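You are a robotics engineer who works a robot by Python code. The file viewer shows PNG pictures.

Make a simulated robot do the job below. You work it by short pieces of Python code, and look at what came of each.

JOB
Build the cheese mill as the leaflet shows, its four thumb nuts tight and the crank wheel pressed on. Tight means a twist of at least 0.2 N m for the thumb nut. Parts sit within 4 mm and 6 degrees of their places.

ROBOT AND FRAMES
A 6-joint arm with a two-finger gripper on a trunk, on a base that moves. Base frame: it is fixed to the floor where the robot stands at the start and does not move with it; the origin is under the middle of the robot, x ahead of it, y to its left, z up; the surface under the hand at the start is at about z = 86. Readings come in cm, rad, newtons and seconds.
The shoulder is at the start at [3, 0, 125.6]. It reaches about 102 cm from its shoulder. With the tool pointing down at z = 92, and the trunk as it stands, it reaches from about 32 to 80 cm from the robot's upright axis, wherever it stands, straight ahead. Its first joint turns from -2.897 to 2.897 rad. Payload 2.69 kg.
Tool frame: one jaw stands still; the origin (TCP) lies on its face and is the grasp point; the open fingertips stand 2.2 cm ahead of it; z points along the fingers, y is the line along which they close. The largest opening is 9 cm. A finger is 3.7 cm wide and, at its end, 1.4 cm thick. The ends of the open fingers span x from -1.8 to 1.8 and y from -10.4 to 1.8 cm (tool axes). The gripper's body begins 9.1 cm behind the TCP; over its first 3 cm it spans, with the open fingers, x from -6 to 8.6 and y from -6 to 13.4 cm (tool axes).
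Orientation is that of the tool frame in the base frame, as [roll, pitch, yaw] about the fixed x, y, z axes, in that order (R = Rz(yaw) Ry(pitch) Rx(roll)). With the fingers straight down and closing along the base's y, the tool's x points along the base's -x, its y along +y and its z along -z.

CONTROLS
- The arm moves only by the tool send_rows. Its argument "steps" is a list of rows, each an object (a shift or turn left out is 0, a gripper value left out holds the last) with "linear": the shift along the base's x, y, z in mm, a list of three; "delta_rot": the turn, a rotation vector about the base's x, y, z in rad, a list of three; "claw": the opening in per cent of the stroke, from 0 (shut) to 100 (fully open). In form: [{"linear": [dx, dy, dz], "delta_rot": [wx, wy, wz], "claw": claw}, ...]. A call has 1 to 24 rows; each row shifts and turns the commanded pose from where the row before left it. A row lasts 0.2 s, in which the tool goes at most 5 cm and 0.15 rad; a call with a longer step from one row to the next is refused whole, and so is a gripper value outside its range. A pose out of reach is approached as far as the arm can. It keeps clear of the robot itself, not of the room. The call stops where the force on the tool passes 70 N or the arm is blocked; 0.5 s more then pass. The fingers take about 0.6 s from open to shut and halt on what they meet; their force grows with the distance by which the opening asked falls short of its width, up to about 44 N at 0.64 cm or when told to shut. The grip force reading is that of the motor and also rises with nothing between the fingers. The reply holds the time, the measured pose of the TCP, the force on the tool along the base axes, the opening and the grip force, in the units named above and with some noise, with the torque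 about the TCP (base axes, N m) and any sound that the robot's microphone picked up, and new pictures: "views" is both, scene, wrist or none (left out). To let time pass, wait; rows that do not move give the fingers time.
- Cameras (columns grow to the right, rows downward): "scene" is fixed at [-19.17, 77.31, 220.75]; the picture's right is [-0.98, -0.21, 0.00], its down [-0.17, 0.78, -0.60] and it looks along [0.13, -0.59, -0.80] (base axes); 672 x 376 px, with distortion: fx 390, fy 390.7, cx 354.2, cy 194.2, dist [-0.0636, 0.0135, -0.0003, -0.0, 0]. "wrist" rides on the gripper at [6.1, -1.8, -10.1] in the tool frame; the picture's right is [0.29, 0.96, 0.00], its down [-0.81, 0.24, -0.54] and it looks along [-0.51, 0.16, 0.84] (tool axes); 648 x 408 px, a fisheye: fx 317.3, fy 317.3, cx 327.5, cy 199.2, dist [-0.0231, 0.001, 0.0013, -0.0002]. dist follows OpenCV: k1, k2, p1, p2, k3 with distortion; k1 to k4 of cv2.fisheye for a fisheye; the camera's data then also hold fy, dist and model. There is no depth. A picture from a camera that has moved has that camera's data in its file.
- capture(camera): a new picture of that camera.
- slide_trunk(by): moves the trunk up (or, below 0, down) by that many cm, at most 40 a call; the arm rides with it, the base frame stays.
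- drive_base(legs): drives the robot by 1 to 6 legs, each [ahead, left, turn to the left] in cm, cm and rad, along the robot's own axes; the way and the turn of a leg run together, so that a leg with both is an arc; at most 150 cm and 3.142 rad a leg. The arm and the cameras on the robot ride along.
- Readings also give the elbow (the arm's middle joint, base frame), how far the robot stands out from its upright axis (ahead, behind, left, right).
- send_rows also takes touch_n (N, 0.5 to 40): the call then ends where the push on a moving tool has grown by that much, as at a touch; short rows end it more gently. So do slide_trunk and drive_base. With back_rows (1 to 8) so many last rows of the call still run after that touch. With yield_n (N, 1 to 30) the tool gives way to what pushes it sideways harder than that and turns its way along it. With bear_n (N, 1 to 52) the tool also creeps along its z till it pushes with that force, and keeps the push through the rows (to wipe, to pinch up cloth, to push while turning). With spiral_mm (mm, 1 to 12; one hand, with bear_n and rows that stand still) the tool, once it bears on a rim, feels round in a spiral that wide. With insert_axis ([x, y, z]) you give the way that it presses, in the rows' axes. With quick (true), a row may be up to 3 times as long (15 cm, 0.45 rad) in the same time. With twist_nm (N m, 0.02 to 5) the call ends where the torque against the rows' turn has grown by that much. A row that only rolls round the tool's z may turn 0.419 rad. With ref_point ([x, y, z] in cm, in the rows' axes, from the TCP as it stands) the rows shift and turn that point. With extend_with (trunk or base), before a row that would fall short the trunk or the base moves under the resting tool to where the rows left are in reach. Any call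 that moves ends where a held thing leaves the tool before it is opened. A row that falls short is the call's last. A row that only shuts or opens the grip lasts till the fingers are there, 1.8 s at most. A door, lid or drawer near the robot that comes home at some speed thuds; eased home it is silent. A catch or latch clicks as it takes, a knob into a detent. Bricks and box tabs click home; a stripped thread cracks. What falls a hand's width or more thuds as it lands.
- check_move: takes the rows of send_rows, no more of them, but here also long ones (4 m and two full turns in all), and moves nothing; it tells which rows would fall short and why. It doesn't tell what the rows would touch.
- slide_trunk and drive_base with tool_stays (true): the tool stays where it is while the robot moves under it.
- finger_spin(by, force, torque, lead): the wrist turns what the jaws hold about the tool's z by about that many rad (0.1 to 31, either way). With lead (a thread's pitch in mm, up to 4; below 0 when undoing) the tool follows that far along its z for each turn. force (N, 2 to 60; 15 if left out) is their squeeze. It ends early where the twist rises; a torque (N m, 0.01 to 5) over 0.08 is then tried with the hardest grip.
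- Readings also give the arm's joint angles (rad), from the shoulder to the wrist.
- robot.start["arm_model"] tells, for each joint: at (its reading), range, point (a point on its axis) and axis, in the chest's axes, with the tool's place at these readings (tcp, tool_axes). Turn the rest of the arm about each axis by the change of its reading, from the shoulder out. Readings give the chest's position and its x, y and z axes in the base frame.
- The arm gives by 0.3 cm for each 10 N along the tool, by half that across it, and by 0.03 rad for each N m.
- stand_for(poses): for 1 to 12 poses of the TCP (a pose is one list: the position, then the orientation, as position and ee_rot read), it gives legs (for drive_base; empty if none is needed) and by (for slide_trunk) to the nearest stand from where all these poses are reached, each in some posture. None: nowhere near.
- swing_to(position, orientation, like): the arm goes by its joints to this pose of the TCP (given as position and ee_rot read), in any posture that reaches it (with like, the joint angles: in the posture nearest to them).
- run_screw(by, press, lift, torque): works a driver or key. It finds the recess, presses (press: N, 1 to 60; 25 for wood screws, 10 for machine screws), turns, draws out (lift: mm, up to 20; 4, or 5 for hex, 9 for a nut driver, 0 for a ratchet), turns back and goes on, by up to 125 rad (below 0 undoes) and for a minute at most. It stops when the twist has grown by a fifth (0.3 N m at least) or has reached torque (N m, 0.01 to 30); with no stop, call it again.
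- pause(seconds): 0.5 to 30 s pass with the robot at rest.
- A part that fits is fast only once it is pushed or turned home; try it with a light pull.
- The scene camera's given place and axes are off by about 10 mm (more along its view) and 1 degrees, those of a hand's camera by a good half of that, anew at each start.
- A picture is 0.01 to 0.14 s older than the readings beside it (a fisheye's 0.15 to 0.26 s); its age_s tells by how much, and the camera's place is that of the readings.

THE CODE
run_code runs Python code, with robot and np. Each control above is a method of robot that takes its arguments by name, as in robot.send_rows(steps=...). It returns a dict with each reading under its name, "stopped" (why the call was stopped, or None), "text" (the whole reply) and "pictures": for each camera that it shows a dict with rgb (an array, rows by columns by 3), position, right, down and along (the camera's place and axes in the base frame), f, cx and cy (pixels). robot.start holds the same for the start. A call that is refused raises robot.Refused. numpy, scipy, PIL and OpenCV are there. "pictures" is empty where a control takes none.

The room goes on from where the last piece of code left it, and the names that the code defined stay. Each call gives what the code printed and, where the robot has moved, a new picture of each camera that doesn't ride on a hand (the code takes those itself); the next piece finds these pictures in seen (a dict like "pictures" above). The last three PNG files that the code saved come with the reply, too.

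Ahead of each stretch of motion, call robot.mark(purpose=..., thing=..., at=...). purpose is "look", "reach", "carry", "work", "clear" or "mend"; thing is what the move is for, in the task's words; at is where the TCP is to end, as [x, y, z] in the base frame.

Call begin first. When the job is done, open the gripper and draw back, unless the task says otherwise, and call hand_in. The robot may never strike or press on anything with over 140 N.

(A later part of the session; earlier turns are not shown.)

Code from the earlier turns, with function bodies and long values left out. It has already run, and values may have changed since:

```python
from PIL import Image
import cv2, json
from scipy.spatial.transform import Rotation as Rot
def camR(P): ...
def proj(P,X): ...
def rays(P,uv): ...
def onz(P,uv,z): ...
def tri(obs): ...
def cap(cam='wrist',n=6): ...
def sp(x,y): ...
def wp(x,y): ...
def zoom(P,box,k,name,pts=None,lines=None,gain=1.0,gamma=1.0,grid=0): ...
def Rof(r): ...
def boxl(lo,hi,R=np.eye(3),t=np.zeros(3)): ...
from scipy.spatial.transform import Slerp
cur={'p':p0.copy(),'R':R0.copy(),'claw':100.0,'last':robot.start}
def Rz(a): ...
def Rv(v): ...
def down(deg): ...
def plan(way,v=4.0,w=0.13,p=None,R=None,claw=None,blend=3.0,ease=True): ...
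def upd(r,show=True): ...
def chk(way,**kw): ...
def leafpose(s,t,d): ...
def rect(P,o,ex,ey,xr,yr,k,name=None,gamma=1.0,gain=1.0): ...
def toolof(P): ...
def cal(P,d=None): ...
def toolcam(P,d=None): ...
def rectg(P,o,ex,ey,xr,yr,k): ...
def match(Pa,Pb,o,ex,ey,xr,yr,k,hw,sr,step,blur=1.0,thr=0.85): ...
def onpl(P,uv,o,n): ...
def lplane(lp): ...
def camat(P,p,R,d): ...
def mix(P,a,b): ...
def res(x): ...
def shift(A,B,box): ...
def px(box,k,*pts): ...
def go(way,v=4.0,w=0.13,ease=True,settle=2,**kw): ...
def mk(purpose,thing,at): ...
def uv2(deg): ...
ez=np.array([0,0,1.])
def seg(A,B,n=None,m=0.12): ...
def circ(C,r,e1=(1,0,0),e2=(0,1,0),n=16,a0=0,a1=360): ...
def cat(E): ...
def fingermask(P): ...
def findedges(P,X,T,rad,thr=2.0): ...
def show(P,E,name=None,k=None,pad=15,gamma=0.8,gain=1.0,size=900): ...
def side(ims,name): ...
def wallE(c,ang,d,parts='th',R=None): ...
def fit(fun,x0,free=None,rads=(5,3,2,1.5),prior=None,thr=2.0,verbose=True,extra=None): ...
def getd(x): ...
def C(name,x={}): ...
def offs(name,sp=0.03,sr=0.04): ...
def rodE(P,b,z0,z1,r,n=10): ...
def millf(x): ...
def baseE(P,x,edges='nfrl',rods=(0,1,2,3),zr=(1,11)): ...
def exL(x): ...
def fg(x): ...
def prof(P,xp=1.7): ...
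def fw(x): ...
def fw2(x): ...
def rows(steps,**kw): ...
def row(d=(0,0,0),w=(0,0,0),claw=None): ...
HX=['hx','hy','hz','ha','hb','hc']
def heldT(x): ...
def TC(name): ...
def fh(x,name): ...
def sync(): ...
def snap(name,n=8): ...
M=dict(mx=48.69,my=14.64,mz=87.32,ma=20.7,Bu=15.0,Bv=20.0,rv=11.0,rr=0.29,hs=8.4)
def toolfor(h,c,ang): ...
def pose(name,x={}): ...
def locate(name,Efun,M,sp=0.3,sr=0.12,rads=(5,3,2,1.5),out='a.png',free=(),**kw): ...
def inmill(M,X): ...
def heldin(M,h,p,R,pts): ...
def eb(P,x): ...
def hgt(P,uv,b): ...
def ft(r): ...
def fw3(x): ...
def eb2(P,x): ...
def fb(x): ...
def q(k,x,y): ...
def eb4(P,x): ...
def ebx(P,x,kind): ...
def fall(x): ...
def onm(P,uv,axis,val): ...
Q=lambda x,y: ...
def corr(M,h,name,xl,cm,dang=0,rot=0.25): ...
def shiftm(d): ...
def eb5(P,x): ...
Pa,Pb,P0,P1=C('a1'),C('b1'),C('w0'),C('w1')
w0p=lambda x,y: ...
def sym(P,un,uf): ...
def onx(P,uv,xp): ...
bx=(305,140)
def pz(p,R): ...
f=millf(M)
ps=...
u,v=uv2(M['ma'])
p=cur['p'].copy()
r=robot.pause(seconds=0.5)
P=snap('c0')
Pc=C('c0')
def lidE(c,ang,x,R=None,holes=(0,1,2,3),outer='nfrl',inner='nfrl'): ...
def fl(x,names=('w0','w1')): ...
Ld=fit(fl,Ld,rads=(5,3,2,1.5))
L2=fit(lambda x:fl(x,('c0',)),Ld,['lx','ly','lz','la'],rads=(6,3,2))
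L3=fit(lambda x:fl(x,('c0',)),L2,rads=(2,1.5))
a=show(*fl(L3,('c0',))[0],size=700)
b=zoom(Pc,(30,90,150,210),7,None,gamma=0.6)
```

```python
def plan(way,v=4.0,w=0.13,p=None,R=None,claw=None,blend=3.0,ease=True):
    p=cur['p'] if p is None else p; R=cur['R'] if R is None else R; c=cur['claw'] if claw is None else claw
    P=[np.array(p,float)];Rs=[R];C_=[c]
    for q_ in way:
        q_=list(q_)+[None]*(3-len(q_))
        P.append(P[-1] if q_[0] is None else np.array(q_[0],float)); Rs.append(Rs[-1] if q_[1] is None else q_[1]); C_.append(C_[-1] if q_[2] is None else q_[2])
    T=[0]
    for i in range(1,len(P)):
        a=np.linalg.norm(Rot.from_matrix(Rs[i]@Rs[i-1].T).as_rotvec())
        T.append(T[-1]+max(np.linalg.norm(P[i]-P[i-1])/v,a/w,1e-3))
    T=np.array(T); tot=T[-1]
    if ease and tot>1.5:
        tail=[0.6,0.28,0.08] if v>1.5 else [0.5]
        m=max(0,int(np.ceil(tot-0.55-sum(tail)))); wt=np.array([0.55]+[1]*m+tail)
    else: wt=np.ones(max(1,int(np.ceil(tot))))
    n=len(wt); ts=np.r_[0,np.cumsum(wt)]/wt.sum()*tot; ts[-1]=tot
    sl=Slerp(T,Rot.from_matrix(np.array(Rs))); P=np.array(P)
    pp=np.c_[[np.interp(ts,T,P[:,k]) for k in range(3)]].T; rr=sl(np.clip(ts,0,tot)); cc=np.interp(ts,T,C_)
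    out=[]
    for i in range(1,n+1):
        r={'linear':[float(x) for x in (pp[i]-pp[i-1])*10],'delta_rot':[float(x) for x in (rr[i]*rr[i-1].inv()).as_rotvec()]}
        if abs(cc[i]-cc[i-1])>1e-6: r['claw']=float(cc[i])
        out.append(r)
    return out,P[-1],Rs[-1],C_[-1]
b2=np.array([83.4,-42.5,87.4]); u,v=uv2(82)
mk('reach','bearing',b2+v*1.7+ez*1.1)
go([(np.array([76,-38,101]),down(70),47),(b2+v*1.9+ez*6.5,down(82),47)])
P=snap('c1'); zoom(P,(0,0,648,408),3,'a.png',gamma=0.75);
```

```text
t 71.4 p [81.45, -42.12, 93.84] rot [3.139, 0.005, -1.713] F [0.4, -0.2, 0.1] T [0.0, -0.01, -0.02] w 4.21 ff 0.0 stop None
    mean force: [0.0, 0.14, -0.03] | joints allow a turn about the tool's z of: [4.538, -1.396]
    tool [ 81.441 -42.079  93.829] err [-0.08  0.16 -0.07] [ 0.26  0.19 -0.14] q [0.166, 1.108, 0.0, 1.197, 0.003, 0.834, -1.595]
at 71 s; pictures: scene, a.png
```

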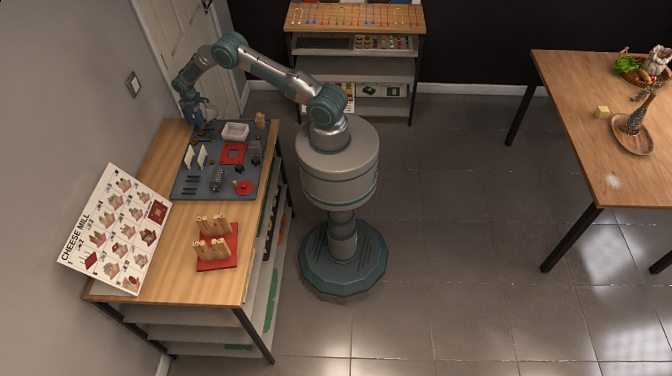

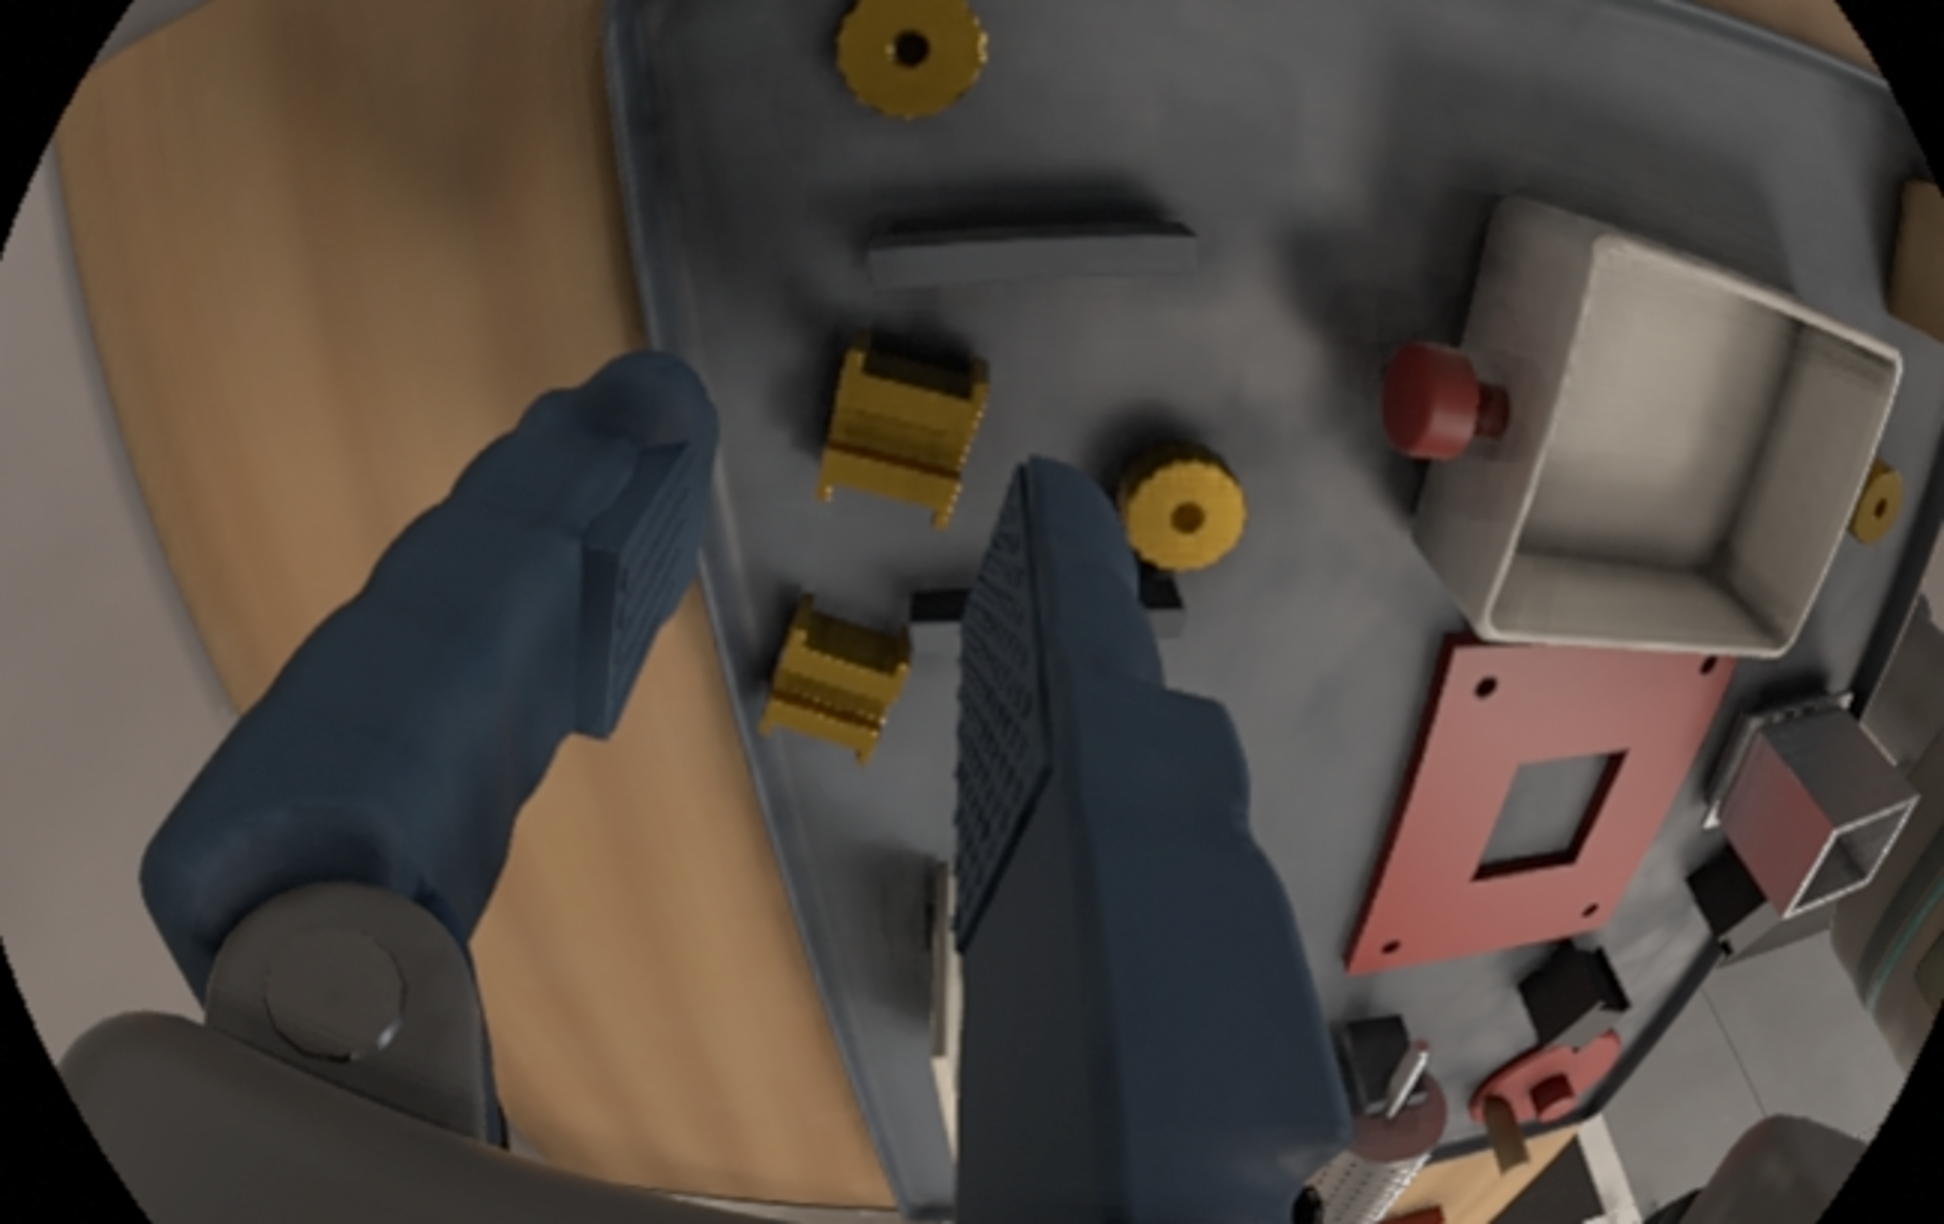

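```python
Pd=C('c1')
zoom(Pd,(225,95,345,265),8,'a.png',gamma=0.6)
print('nut3',tri([(Pd,q(3,911,48)),(Pc,px((30,90),7,(689-552,287))[0]),(C('b1'),px((10,15),8,(84,468))[0])]))
print('nut2',tri([(Pd,q(3,1187,517)),(Pc,px((30,90),7,(1043-552,197))[0]),(C('b1'),px((10,15),8,(474,150))[0])]))
print('nut4',tri([(Pd,q(3,1880,508)),(P0,w0p(329,186))]))
def top(P,z,xr,yr,k,name=None,gamma=0.7,lines=()):
    a=rect(P,(0,0,z),(0,-1,0),(-1,0,0),(-yr[1],-yr[0]),(-xr[1],-xr[0]),k,None,gamma=gamma).copy()
    for y in range(int(np.ceil(yr[0])),int(yr[1])+1):
        X=int((yr[1]-y)*k); cv2.line(a,(X,0),(X,10),(255,255,0),1); cv2.putText(a,str(y),(X+2,22),0,0.45,(255,255,0),1)
    for x_ in range(int(np.ceil(xr[0])),int(xr[1])+1):
        Y=int((xr[1]-x_)*k); cv2.line(a,(0,Y),(10,Y),(255,255,0),1); cv2.putText(a,str(x_),(12,Y+4),0,0.45,(255,255,0),1)
    for L in lines:
        L=np.array(L); cv2.polylines(a,[np.c_[(yr[1]-L[:,1])*k,(xr[1]-L[:,0])*k].round().astype(np.int32)],False,(0,255,0),1,cv2.LINE_AA)
    if name: Image.fromarray(a).save(name)
    return a
top(Pd,87.5,(74,91),(-53,-32),65,'b.png');
```

```text
nut3 (array([ 83.846, -49.315,  87.716]), [array([-1.9,  0.1]), array([0.4, 0.2]), array([-0.4, -1. ])])
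nut2 (array([ 77.13 , -41.183,  87.673]), [array([-0.5, -0.4]), array([0.2, 0.6]), array([-0.1, -0.9])])
nut4 (array([ 54.818, -45.744,  87.521]), [array([ 0.9, -1. ]), array([0.9, 0.4])])
at 71 s; pictures: a.png, b.png
```

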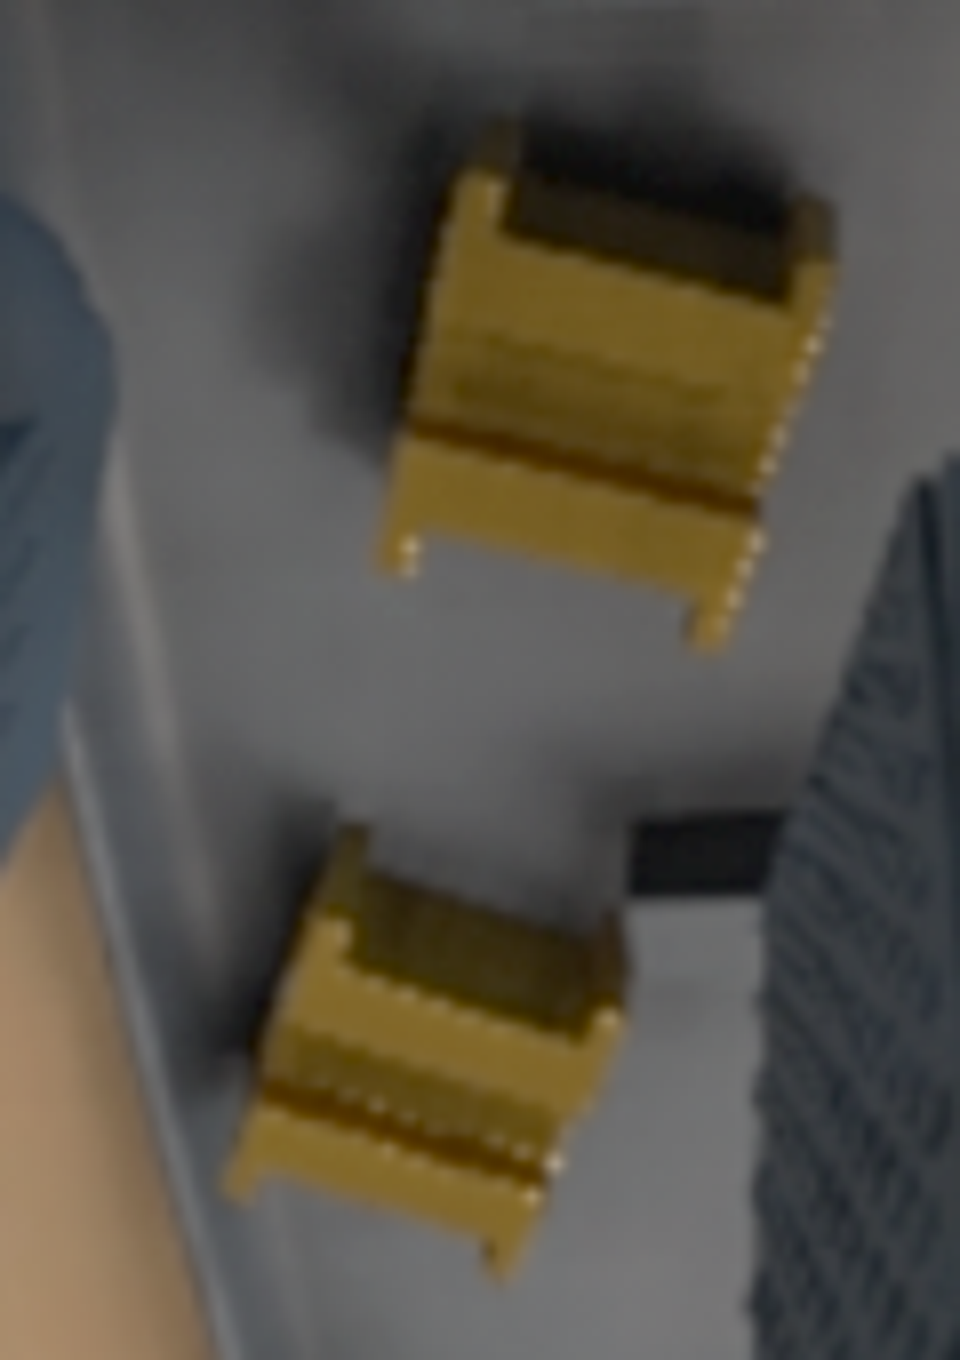

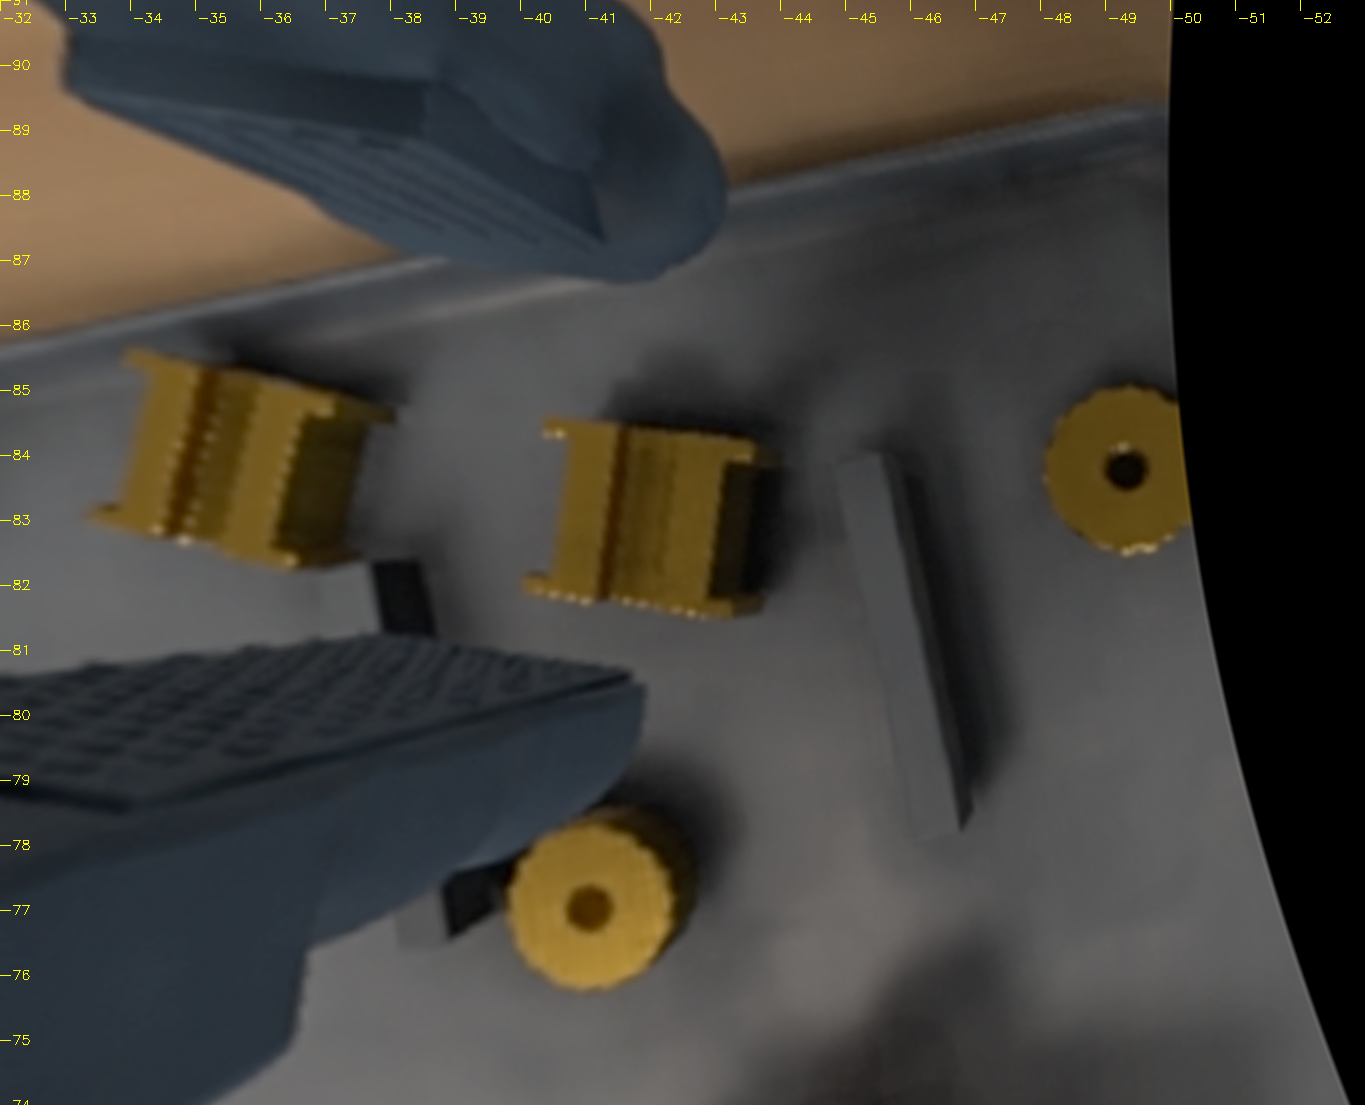

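```python
def blkE(c,ang,x,parts='t',R=None,k='k'):
    u,v=uv2(ang); w=ez
    if R is not None: u,v,w=R.T
    f=lambda a,b,z=0:np.array(c)+u*a+v*b+w*z; E=[]
    L,Wb,Wf,Li,H=x[k+'L']/2,x[k+'W']/2,x[k+'F']/2,x[k+'I']/2,x[k+'H']; g=x.get(k+'G',0)/2
    for s in (-1,1):
        if 't' in parts:
            E.append(seg(f(s*Wb,-Li),f(s*Wb,Li),8,0.15))
            for t in (-1,1):
                E+=[seg(f(s*g,t*L),f(s*Wf,t*L),5,0.15),seg(f(s*Wf,t*Li),f(s*Wf,t*L),1,0.5),seg(f(s*Wb,t*Li),f(s*Wf,t*Li),1,0.6)]
    if 'g' in parts: E.append(seg(f(g,-L),f(g,L),8))
    if 'n' in parts: E.append(seg(f(-Wb,-Li,-H),f(-Wb,Li,-H),6,0.2))
    if 'f' in parts: E.append(seg(f(Wb,-Li,-H),f(Wb,Li,-H),6,0.25))
    if 'l' in parts: E.append(seg(f(-Wf,L,-H),f(Wf,L,-H),8,0.1))
    if 'r' in parts: E.append(seg(f(-Wf,-L,-H),f(Wf,-L,-H),8,0.1))
    return E
Kd=dict(kL=2.72,kW=2.4,kF=3.2,kI=2.15,kH=1.3,kG=0.9,k1x=83.8,k1y=-35.25,k1a=77.5,k2x=83.05,k2y=-41.85,k2a=82.5,kz=87.75)
pri={}
for k in ('c1','c0','b1','w0'): pri.update(offs(k,0.07,0.08))
def fk(x):
    c1_=(x['k1x'],x['k1y'],x['kz']);c2_=(x['k2x'],x['k2y'],x['kz'])
    return [(C('c1',x),blkE(c1_,x['k1a'],x,'tgn')+blkE(c2_,x['k2a'],x,'tgn')),
            (C('c0',x),blkE(c2_,x['k2a'],x,'tl')+blkE(c1_,x['k1a'],x,'l')),(C('b1',x),blkE(c1_,x['k1a'],x,'tlf')+blkE(c2_,x['k2a'],x,'tlf'))]
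Kd=fit(lambda x:fk(x)[:1],Kd,['k1x','k1y','k1a','k2x','k2y','k2a'],rads=(4,3,2))
V=fk(Kd); side([show(*w_,size=600,pad=8,gamma=0.6) for w_ in V],'a.png')
```

```text
k1x=83.927(0.01) k1y=-35.442(0.01) k1a=76.259(0.32) k2x=83.031(0.01) k2y=-41.912(0.01) k2a=83.018(0.26) | n [115] med 0.2
at 71 s; pictures: a.png
```

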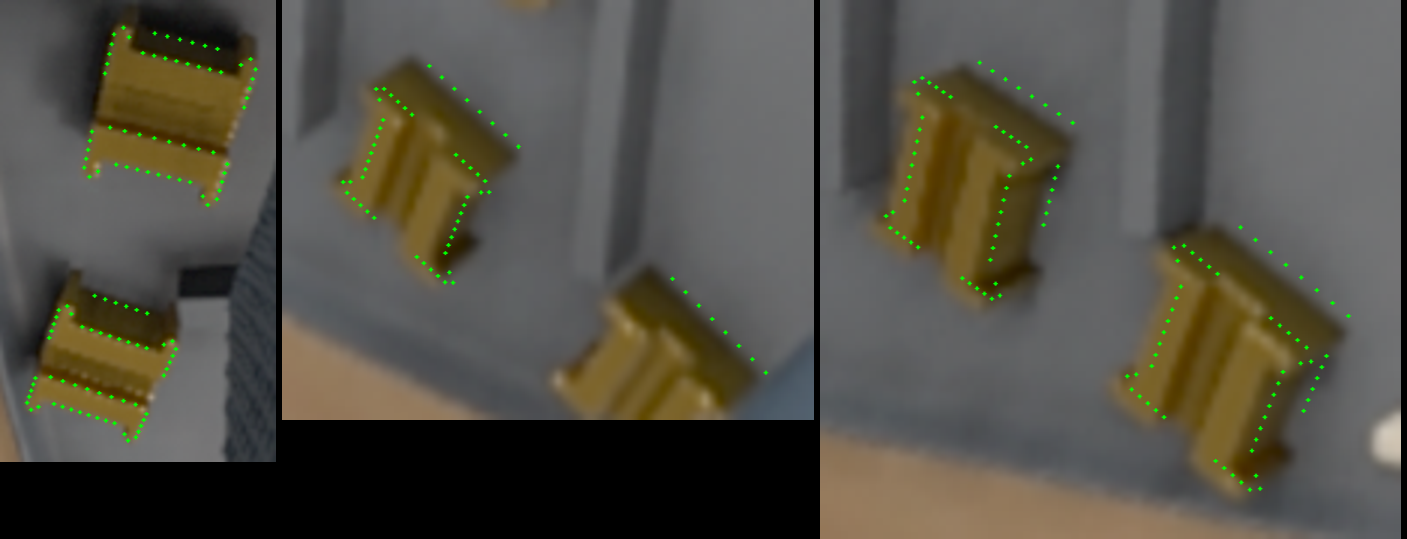

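```python
pri={}
for k in ('c1','c0'): pri.update(offs(k,0.06,0.08))
pri.update(offs('b1',0.06,0.08)); pri['b1_x']=(0,0.3); pri['b1_y']=(0,0.3)
K2=dict(Kd,**{k:0 for k in pri}); K2['kz']=87.9; K2['k1y']-=0.1; K2['k2y']-=0.06; K2['b1_y']=0.15;K2['b1_x']=-0.1
K2=fit(fk,K2,prior=pri,rads=(3,2.5,2,1.5))
V=fk(K2); side([show(*w_,size=700,pad=8,gamma=0.6) for w_ in V],'a.png')
Pd=C('c1',K2);Pc=C('c0',K2)
print('rail end', tri([(Pd,px((225,95),8,(632,897))[0]),(Pc,px((30,90),7,(1102-552,535))[0])]), tri([(Pd,q(3,1184,608)),(Pc,px((30,90),7,(1130-552,235))[0])]))
print('rail2', tri([(Pd,q(3,1196,238)),(Pc,px((30,90),7,(830-552,100))[0])]),tri([(Pd,q(3,1196,272)),(Pc,px((30,90),7,(853-552,110))[0])]))
print('rail bottom', tri([(Pd,q(3,1178,224)),(Pc,px((30,90),7,(862-552,86))[0])]))
```

```text
kL=2.699(0.01) kW=2.354(0.01) kF=3.150(0.02) kI=2.073(0.02) kH=1.483(0.02) kG=0.936(0.02) k1x=83.894(0.06) k1y=-35.643(0.06) k1a=76.277(0.28) k2x=83.015(0.05) k2y=-42.028(0.05) k2a=82.872(0.23) kz=87.997(0.08) c1_x=-0.009(0.05) c1_y=-0.030(0.05) c1_z=0.045(0.05) c1_a=0.005(0.08) c1_b=-0.000(0.08) c1_c=0.037(0.07) c0_x=0.011(0.05) c0_y=0.034(0.05) c0_z=-0.007(0.06) c0_a=0.029(0.07) c0_b=-0.001(0.07) c0_c=0.025(0.07) b1_x=-0.063(0.08) b1_y=-0.085(0.12) b1_z=-0.038(0.05) b1_a=0.064(0.07) b1_b=0.026(0.08) b1_c=-0.035(0.07) | n [116, 57, 108] med 0.11
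rail end (array([ 82.368, -37.831,  87.789]), [array([-1.1,  0.8]), array([-0. , -0.7])]) (array([ 76.597, -39.106,  87.8  ]), [array([ 0.1, -0.1]), array([0. , 0.1])])
rail2 (array([ 78.211, -46.751,  87.524]), [array([-0.3,  0.2]), array([-0.1, -0.1])]) (array([ 78.074, -46.113,  87.533]), [array([-0.3,  0.2]), array([-0.1, -0.1])])
rail bottom (array([ 78.344, -46.809,  86.457]), [array([-0.1,  0.1]), array([-0. , -0.1])])
at 71 s; pictures: a.png
```

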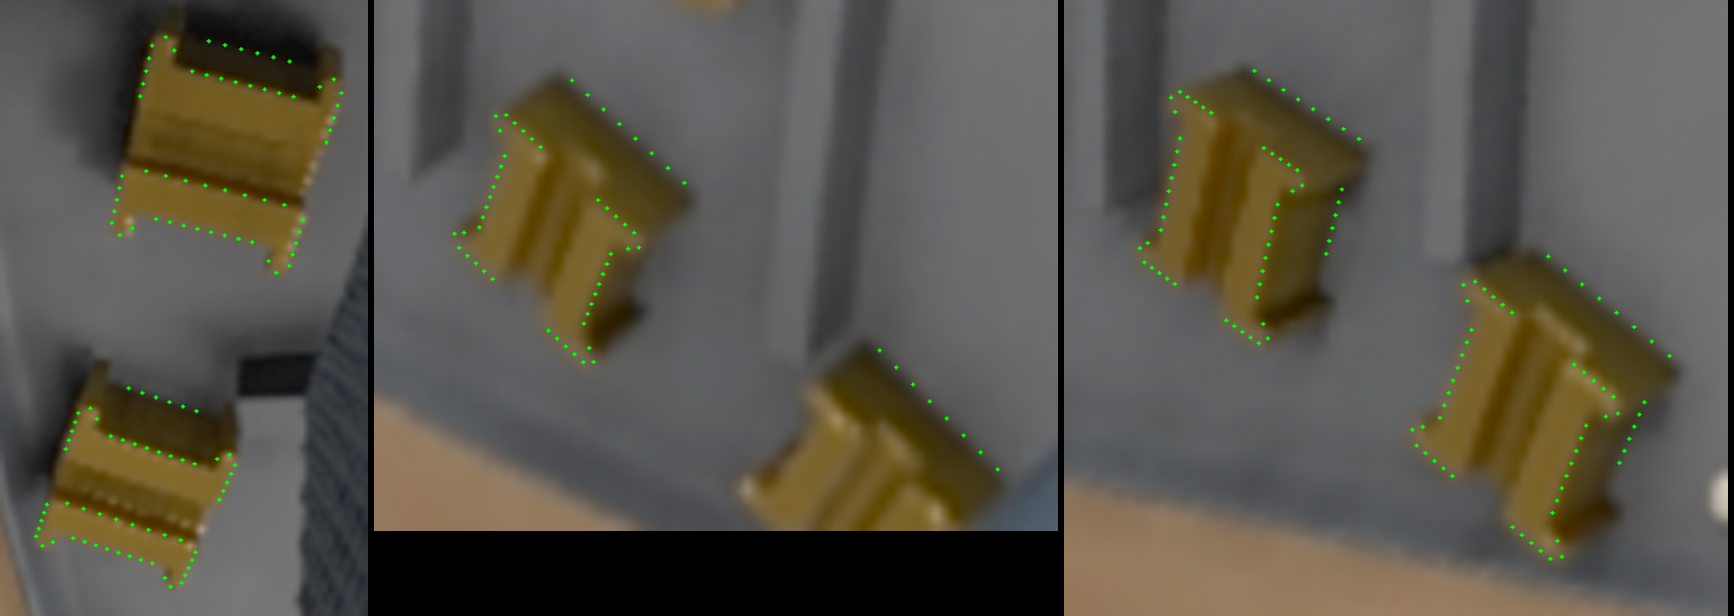

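```python
Kd={k:K2[k] for k in Kd}
# rim of the tray, far side
def frim(x):
    uu,vv=uv2(x['ra']); o=np.array([x['rx'],-42,x['rz']])
    return [(C('c1',K2),[seg(o-vv*7,o-vv*2,8,0),seg(o+vv*4,o+vv*12,10,0)]),(C('c0',K2),[seg(o-vv*7,o+vv*1.5,12,0)]),(C('b1',K2),[seg(o-vv*7,o+vv*12,14,0)])]
xr=fit(frim,dict(rx=87.85,rz=87.2,ra=11.5),rads=(5,3,2)); side([show(*w_,size=600,gamma=0.6) for w_ in frim(xr)],'b.png')
k2=np.array([Kd['k2x'],Kd['k2y'],0])+[0.01,0.03,0]; u,v=uv2(Kd['k2a'])
tg=k2+v*(1.35+0.25)+ez*(86.45+2.2+0.45)
mk('reach','bearing',tg)
go([(tg+ez*1.5,down(Kd['k2a']),40),(tg,None,40)],v=2)
P=snap('c2'); zoom(P,(150,60,450,300),5,'a.png',gamma=0.65);
```

```text
rx=87.390(0.02) rz=88.027(0.04) ra=11.961(0.06) | n [18, 12, 13] med 0.13
t 73.4 p [81.38, -41.91, 89.04] rot [3.141, -0.001, -1.694] F [-0.1, -0.8, 0.5] T [0.01, -0.03, 0.0] w 3.57 ff 0.1 stop None
    mean force: [-0.17, 0.1, 0.16] | joints allow a turn about the tool's z of: [4.538, -1.396]
    tool [ 81.442 -41.878  88.983] err [ 0.   -0.08 -0.12] [-0.01  0.08  0.01] q [0.161, 1.19, 0.0, 1.168, 0.0, 0.78, -1.606]
at 73 s; pictures: scene, b.png, a.png
```

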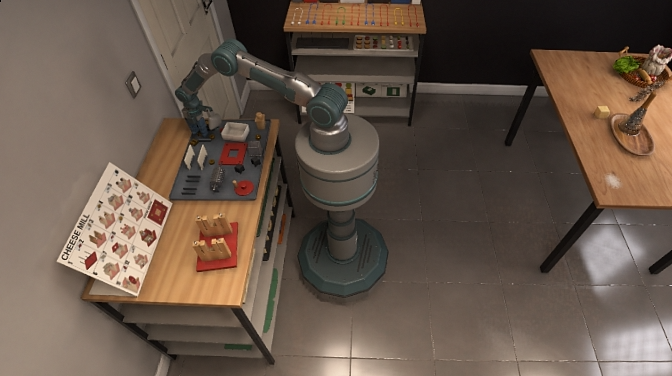

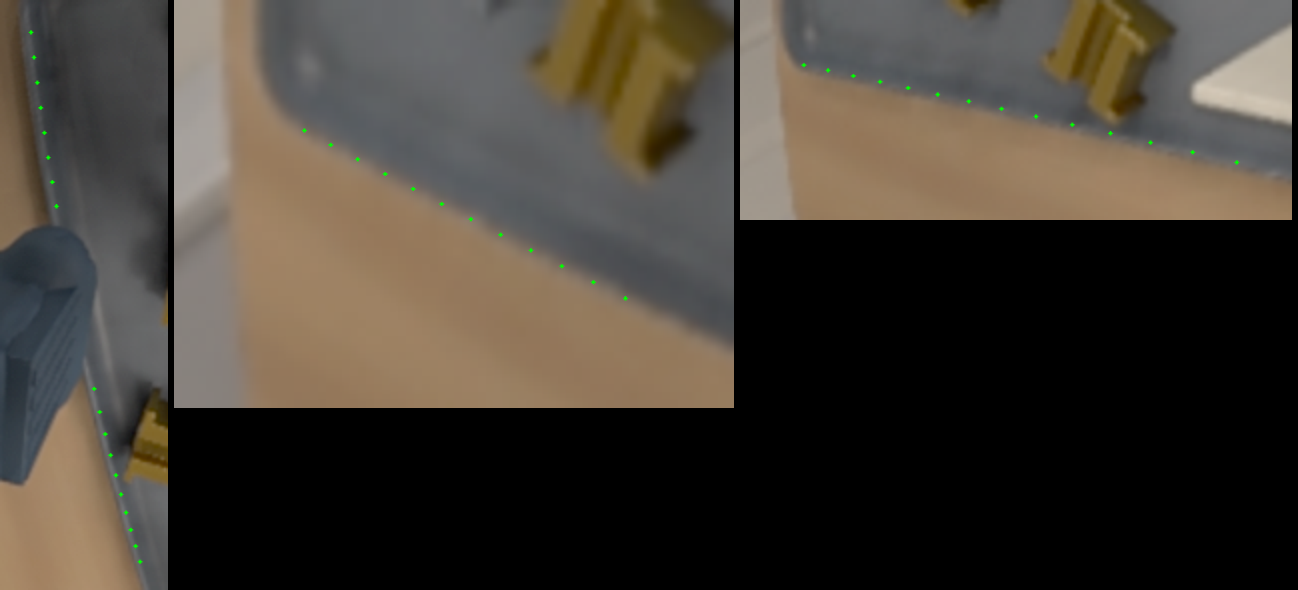

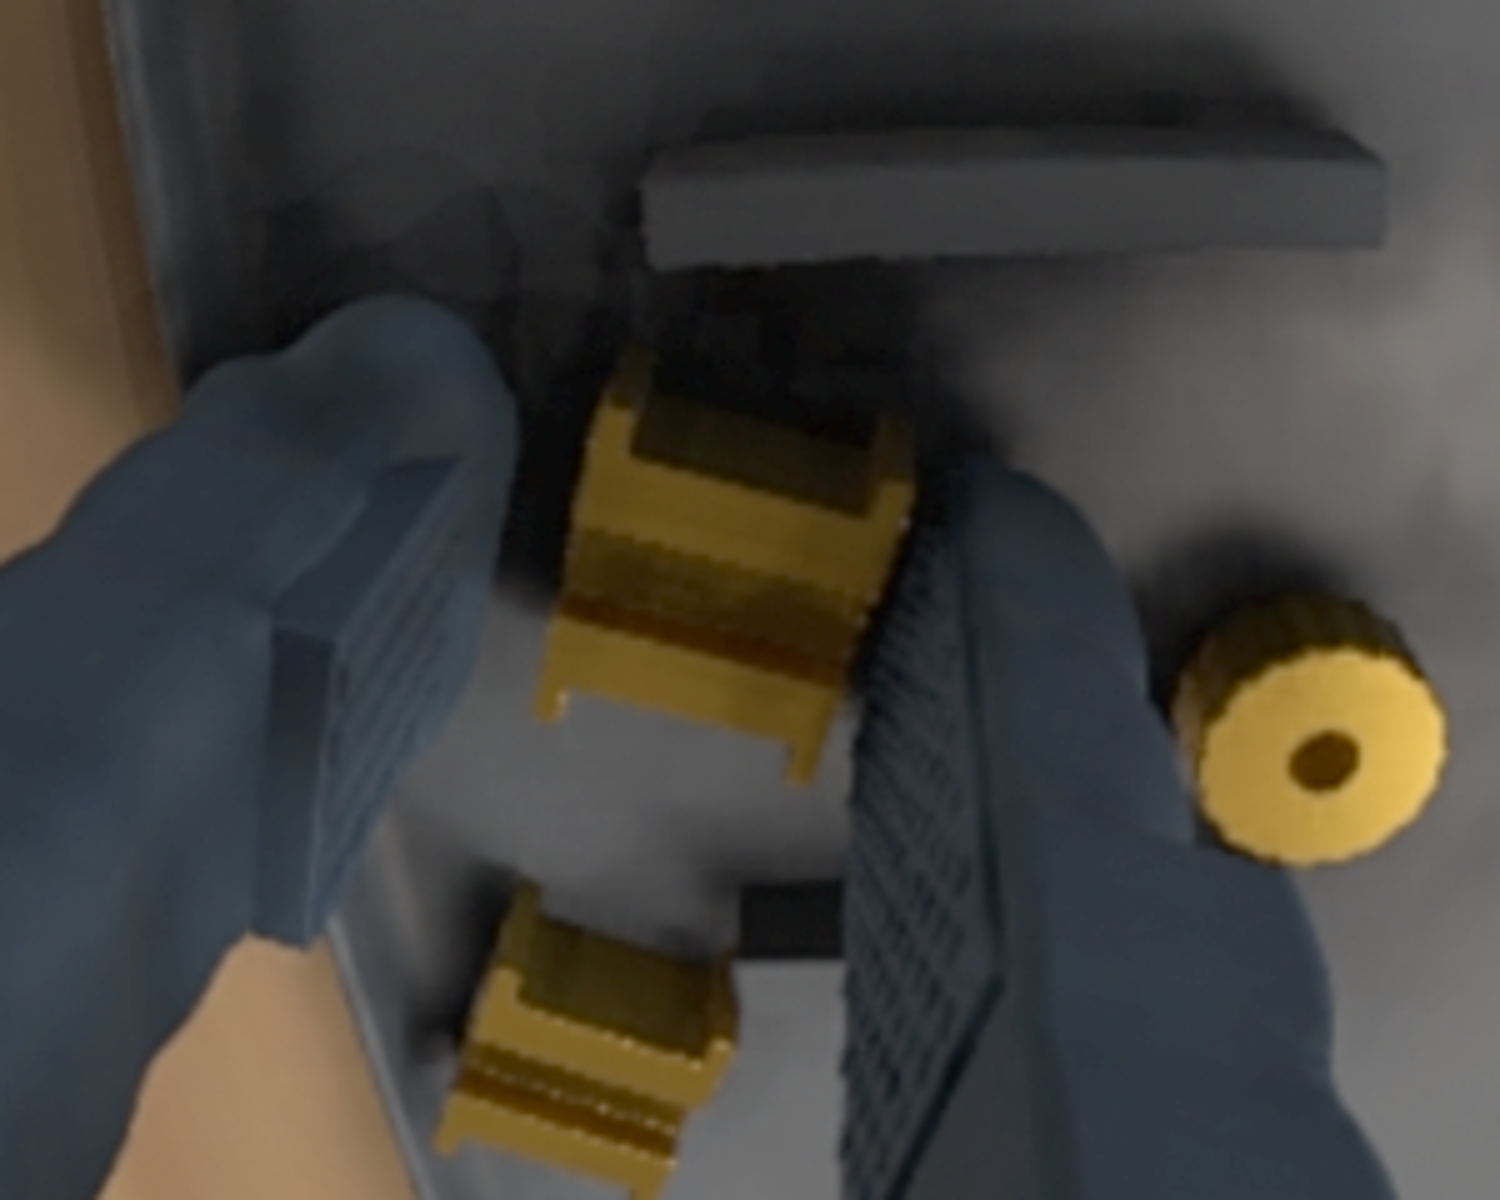

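```python
def fhb(x,name,parts='tgn',k='k'):
    c,R=heldT(x); return [(TC(name),blkE(c,0,x,parts,R=R,k=k))]
hb=fit(lambda x:fhb(x,'c2'),dict(Kd,hx=0,hy=-1.55,hz=1.0,ha=0,hb=0,hc=0),['hx','hy','hz','hc'],rads=(6,3,2))
gap=-hb['hy']-1.35; dz=hb['hz']+1.5-2.2-0.08; print(gap,dz)
assert 0<gap<0.5 and 0<dz<0.6
rows([row(-v*(gap-0.03)-ez*dz*0.6,claw=36),row(-ez*dz*0.4),row(claw=0),row()])
P=snap('c3'); hb=fit(lambda x:fhb(x,'c3'),dict(hb,hy=-1.35,hz=hb['hz']-dz),HX,rads=(5,3,2))
side([zoom(P,(220,100,380,260),6,None,gamma=0.6),show(*fhb(hb,'c3')[0],gamma=0.6)],'a.png')
```

```text
hx=0.084(0.02) hy=-1.628(0.00) hz=1.206(0.03) hc=0.145(0.20) | n [56] med 0.16
0.27834247250312383 0.42635685054245537
t 74.8 p [81.66, -42.01, 88.76] rot [-3.14, -0.002, -1.696] F [-0.4, -0.5, 0.3] T [0.02, -0.01, -0.02] w 2.63 ff 44.0 stop None
    mean force: [0.08, 0.06, 0.14] | joints allow a turn about the tool's z of: [4.538, -1.396]
    tool [ 81.728 -41.936  88.754]
hx=0.023(0.02) hy=-1.324(0.01) hz=0.930(0.04) ha=0.613(0.78) hb=-0.407(0.35) hc=0.166(0.29) | n [51] med 0.14
at 75 s; pictures: scene, a.png
```

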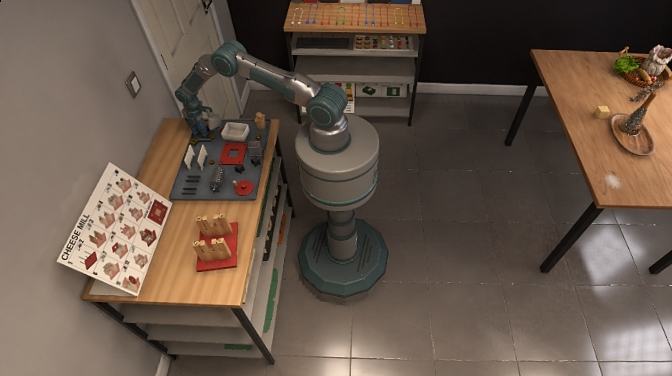

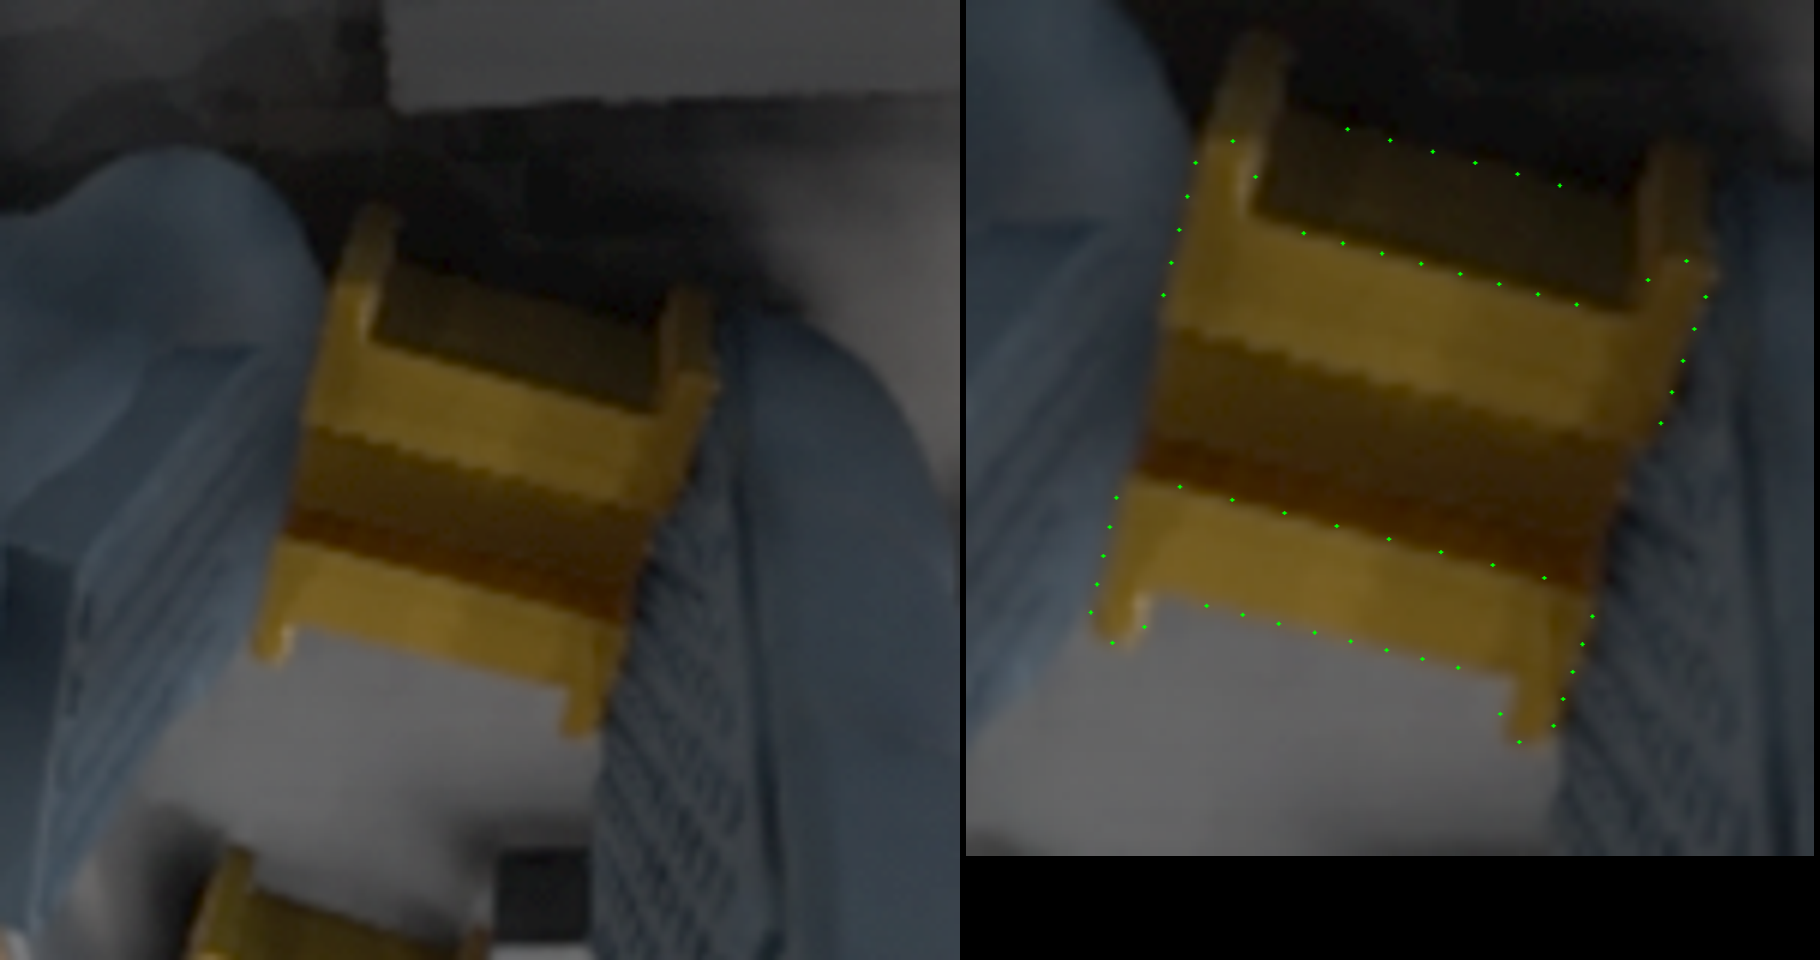

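```python
hb.update(ha=0,hb=0,hc=0); f=millf(M); WT=11.68
pt,Rt=toolfor(hb,f(0,5.49,WT+1.5+1.0),M['ma'])
mk('carry','bearing',toolfor(hb,f(0,5.49,6.7+1.5),M['ma'])[0])
p=cur['p']
go([(p+ez*3,None),(p+np.array([-4,4,10]),down(75)),(np.array([56,0,105.5]),down(30)),(pt+ez*2.2,Rt),(pt,Rt)],v=4)
P=snap('c4'); zoom(P,(0,0,648,408),3,'a.png',gamma=0.8);
```

```text
t 78.5 p [58.71, -5.46, 104.34] rot [-3.14, -0.002, -2.498] F [-0.5, -0.3, -1.4] T [0.02, 0.02, 0.01] w 2.63 ff 43.5 stop None
    joints allow a turn about the tool's z of: [3.142, -2.793]
t 81.5 p [46.13, 20.76, 102.76] rot [-3.139, 0.0, -2.77] F [-0.3, 0.0, -1.2] T [0.04, 0.01, 0.0] w 2.63 ff 43.7 stop None
    mean force: [0.17, 0.19, -0.87] | joints allow a turn about the tool's z of: [2.269, -3.665]
    tool [ 46.151  20.809 102.707] err [-0.14 -0.16  0.05] [-0.21 -0.04  0.46] q [-1.009, 0.805, 0.0, 1.567, -0.005, 0.77, 0.642]
at 82 s; pictures: scene, a.png
```

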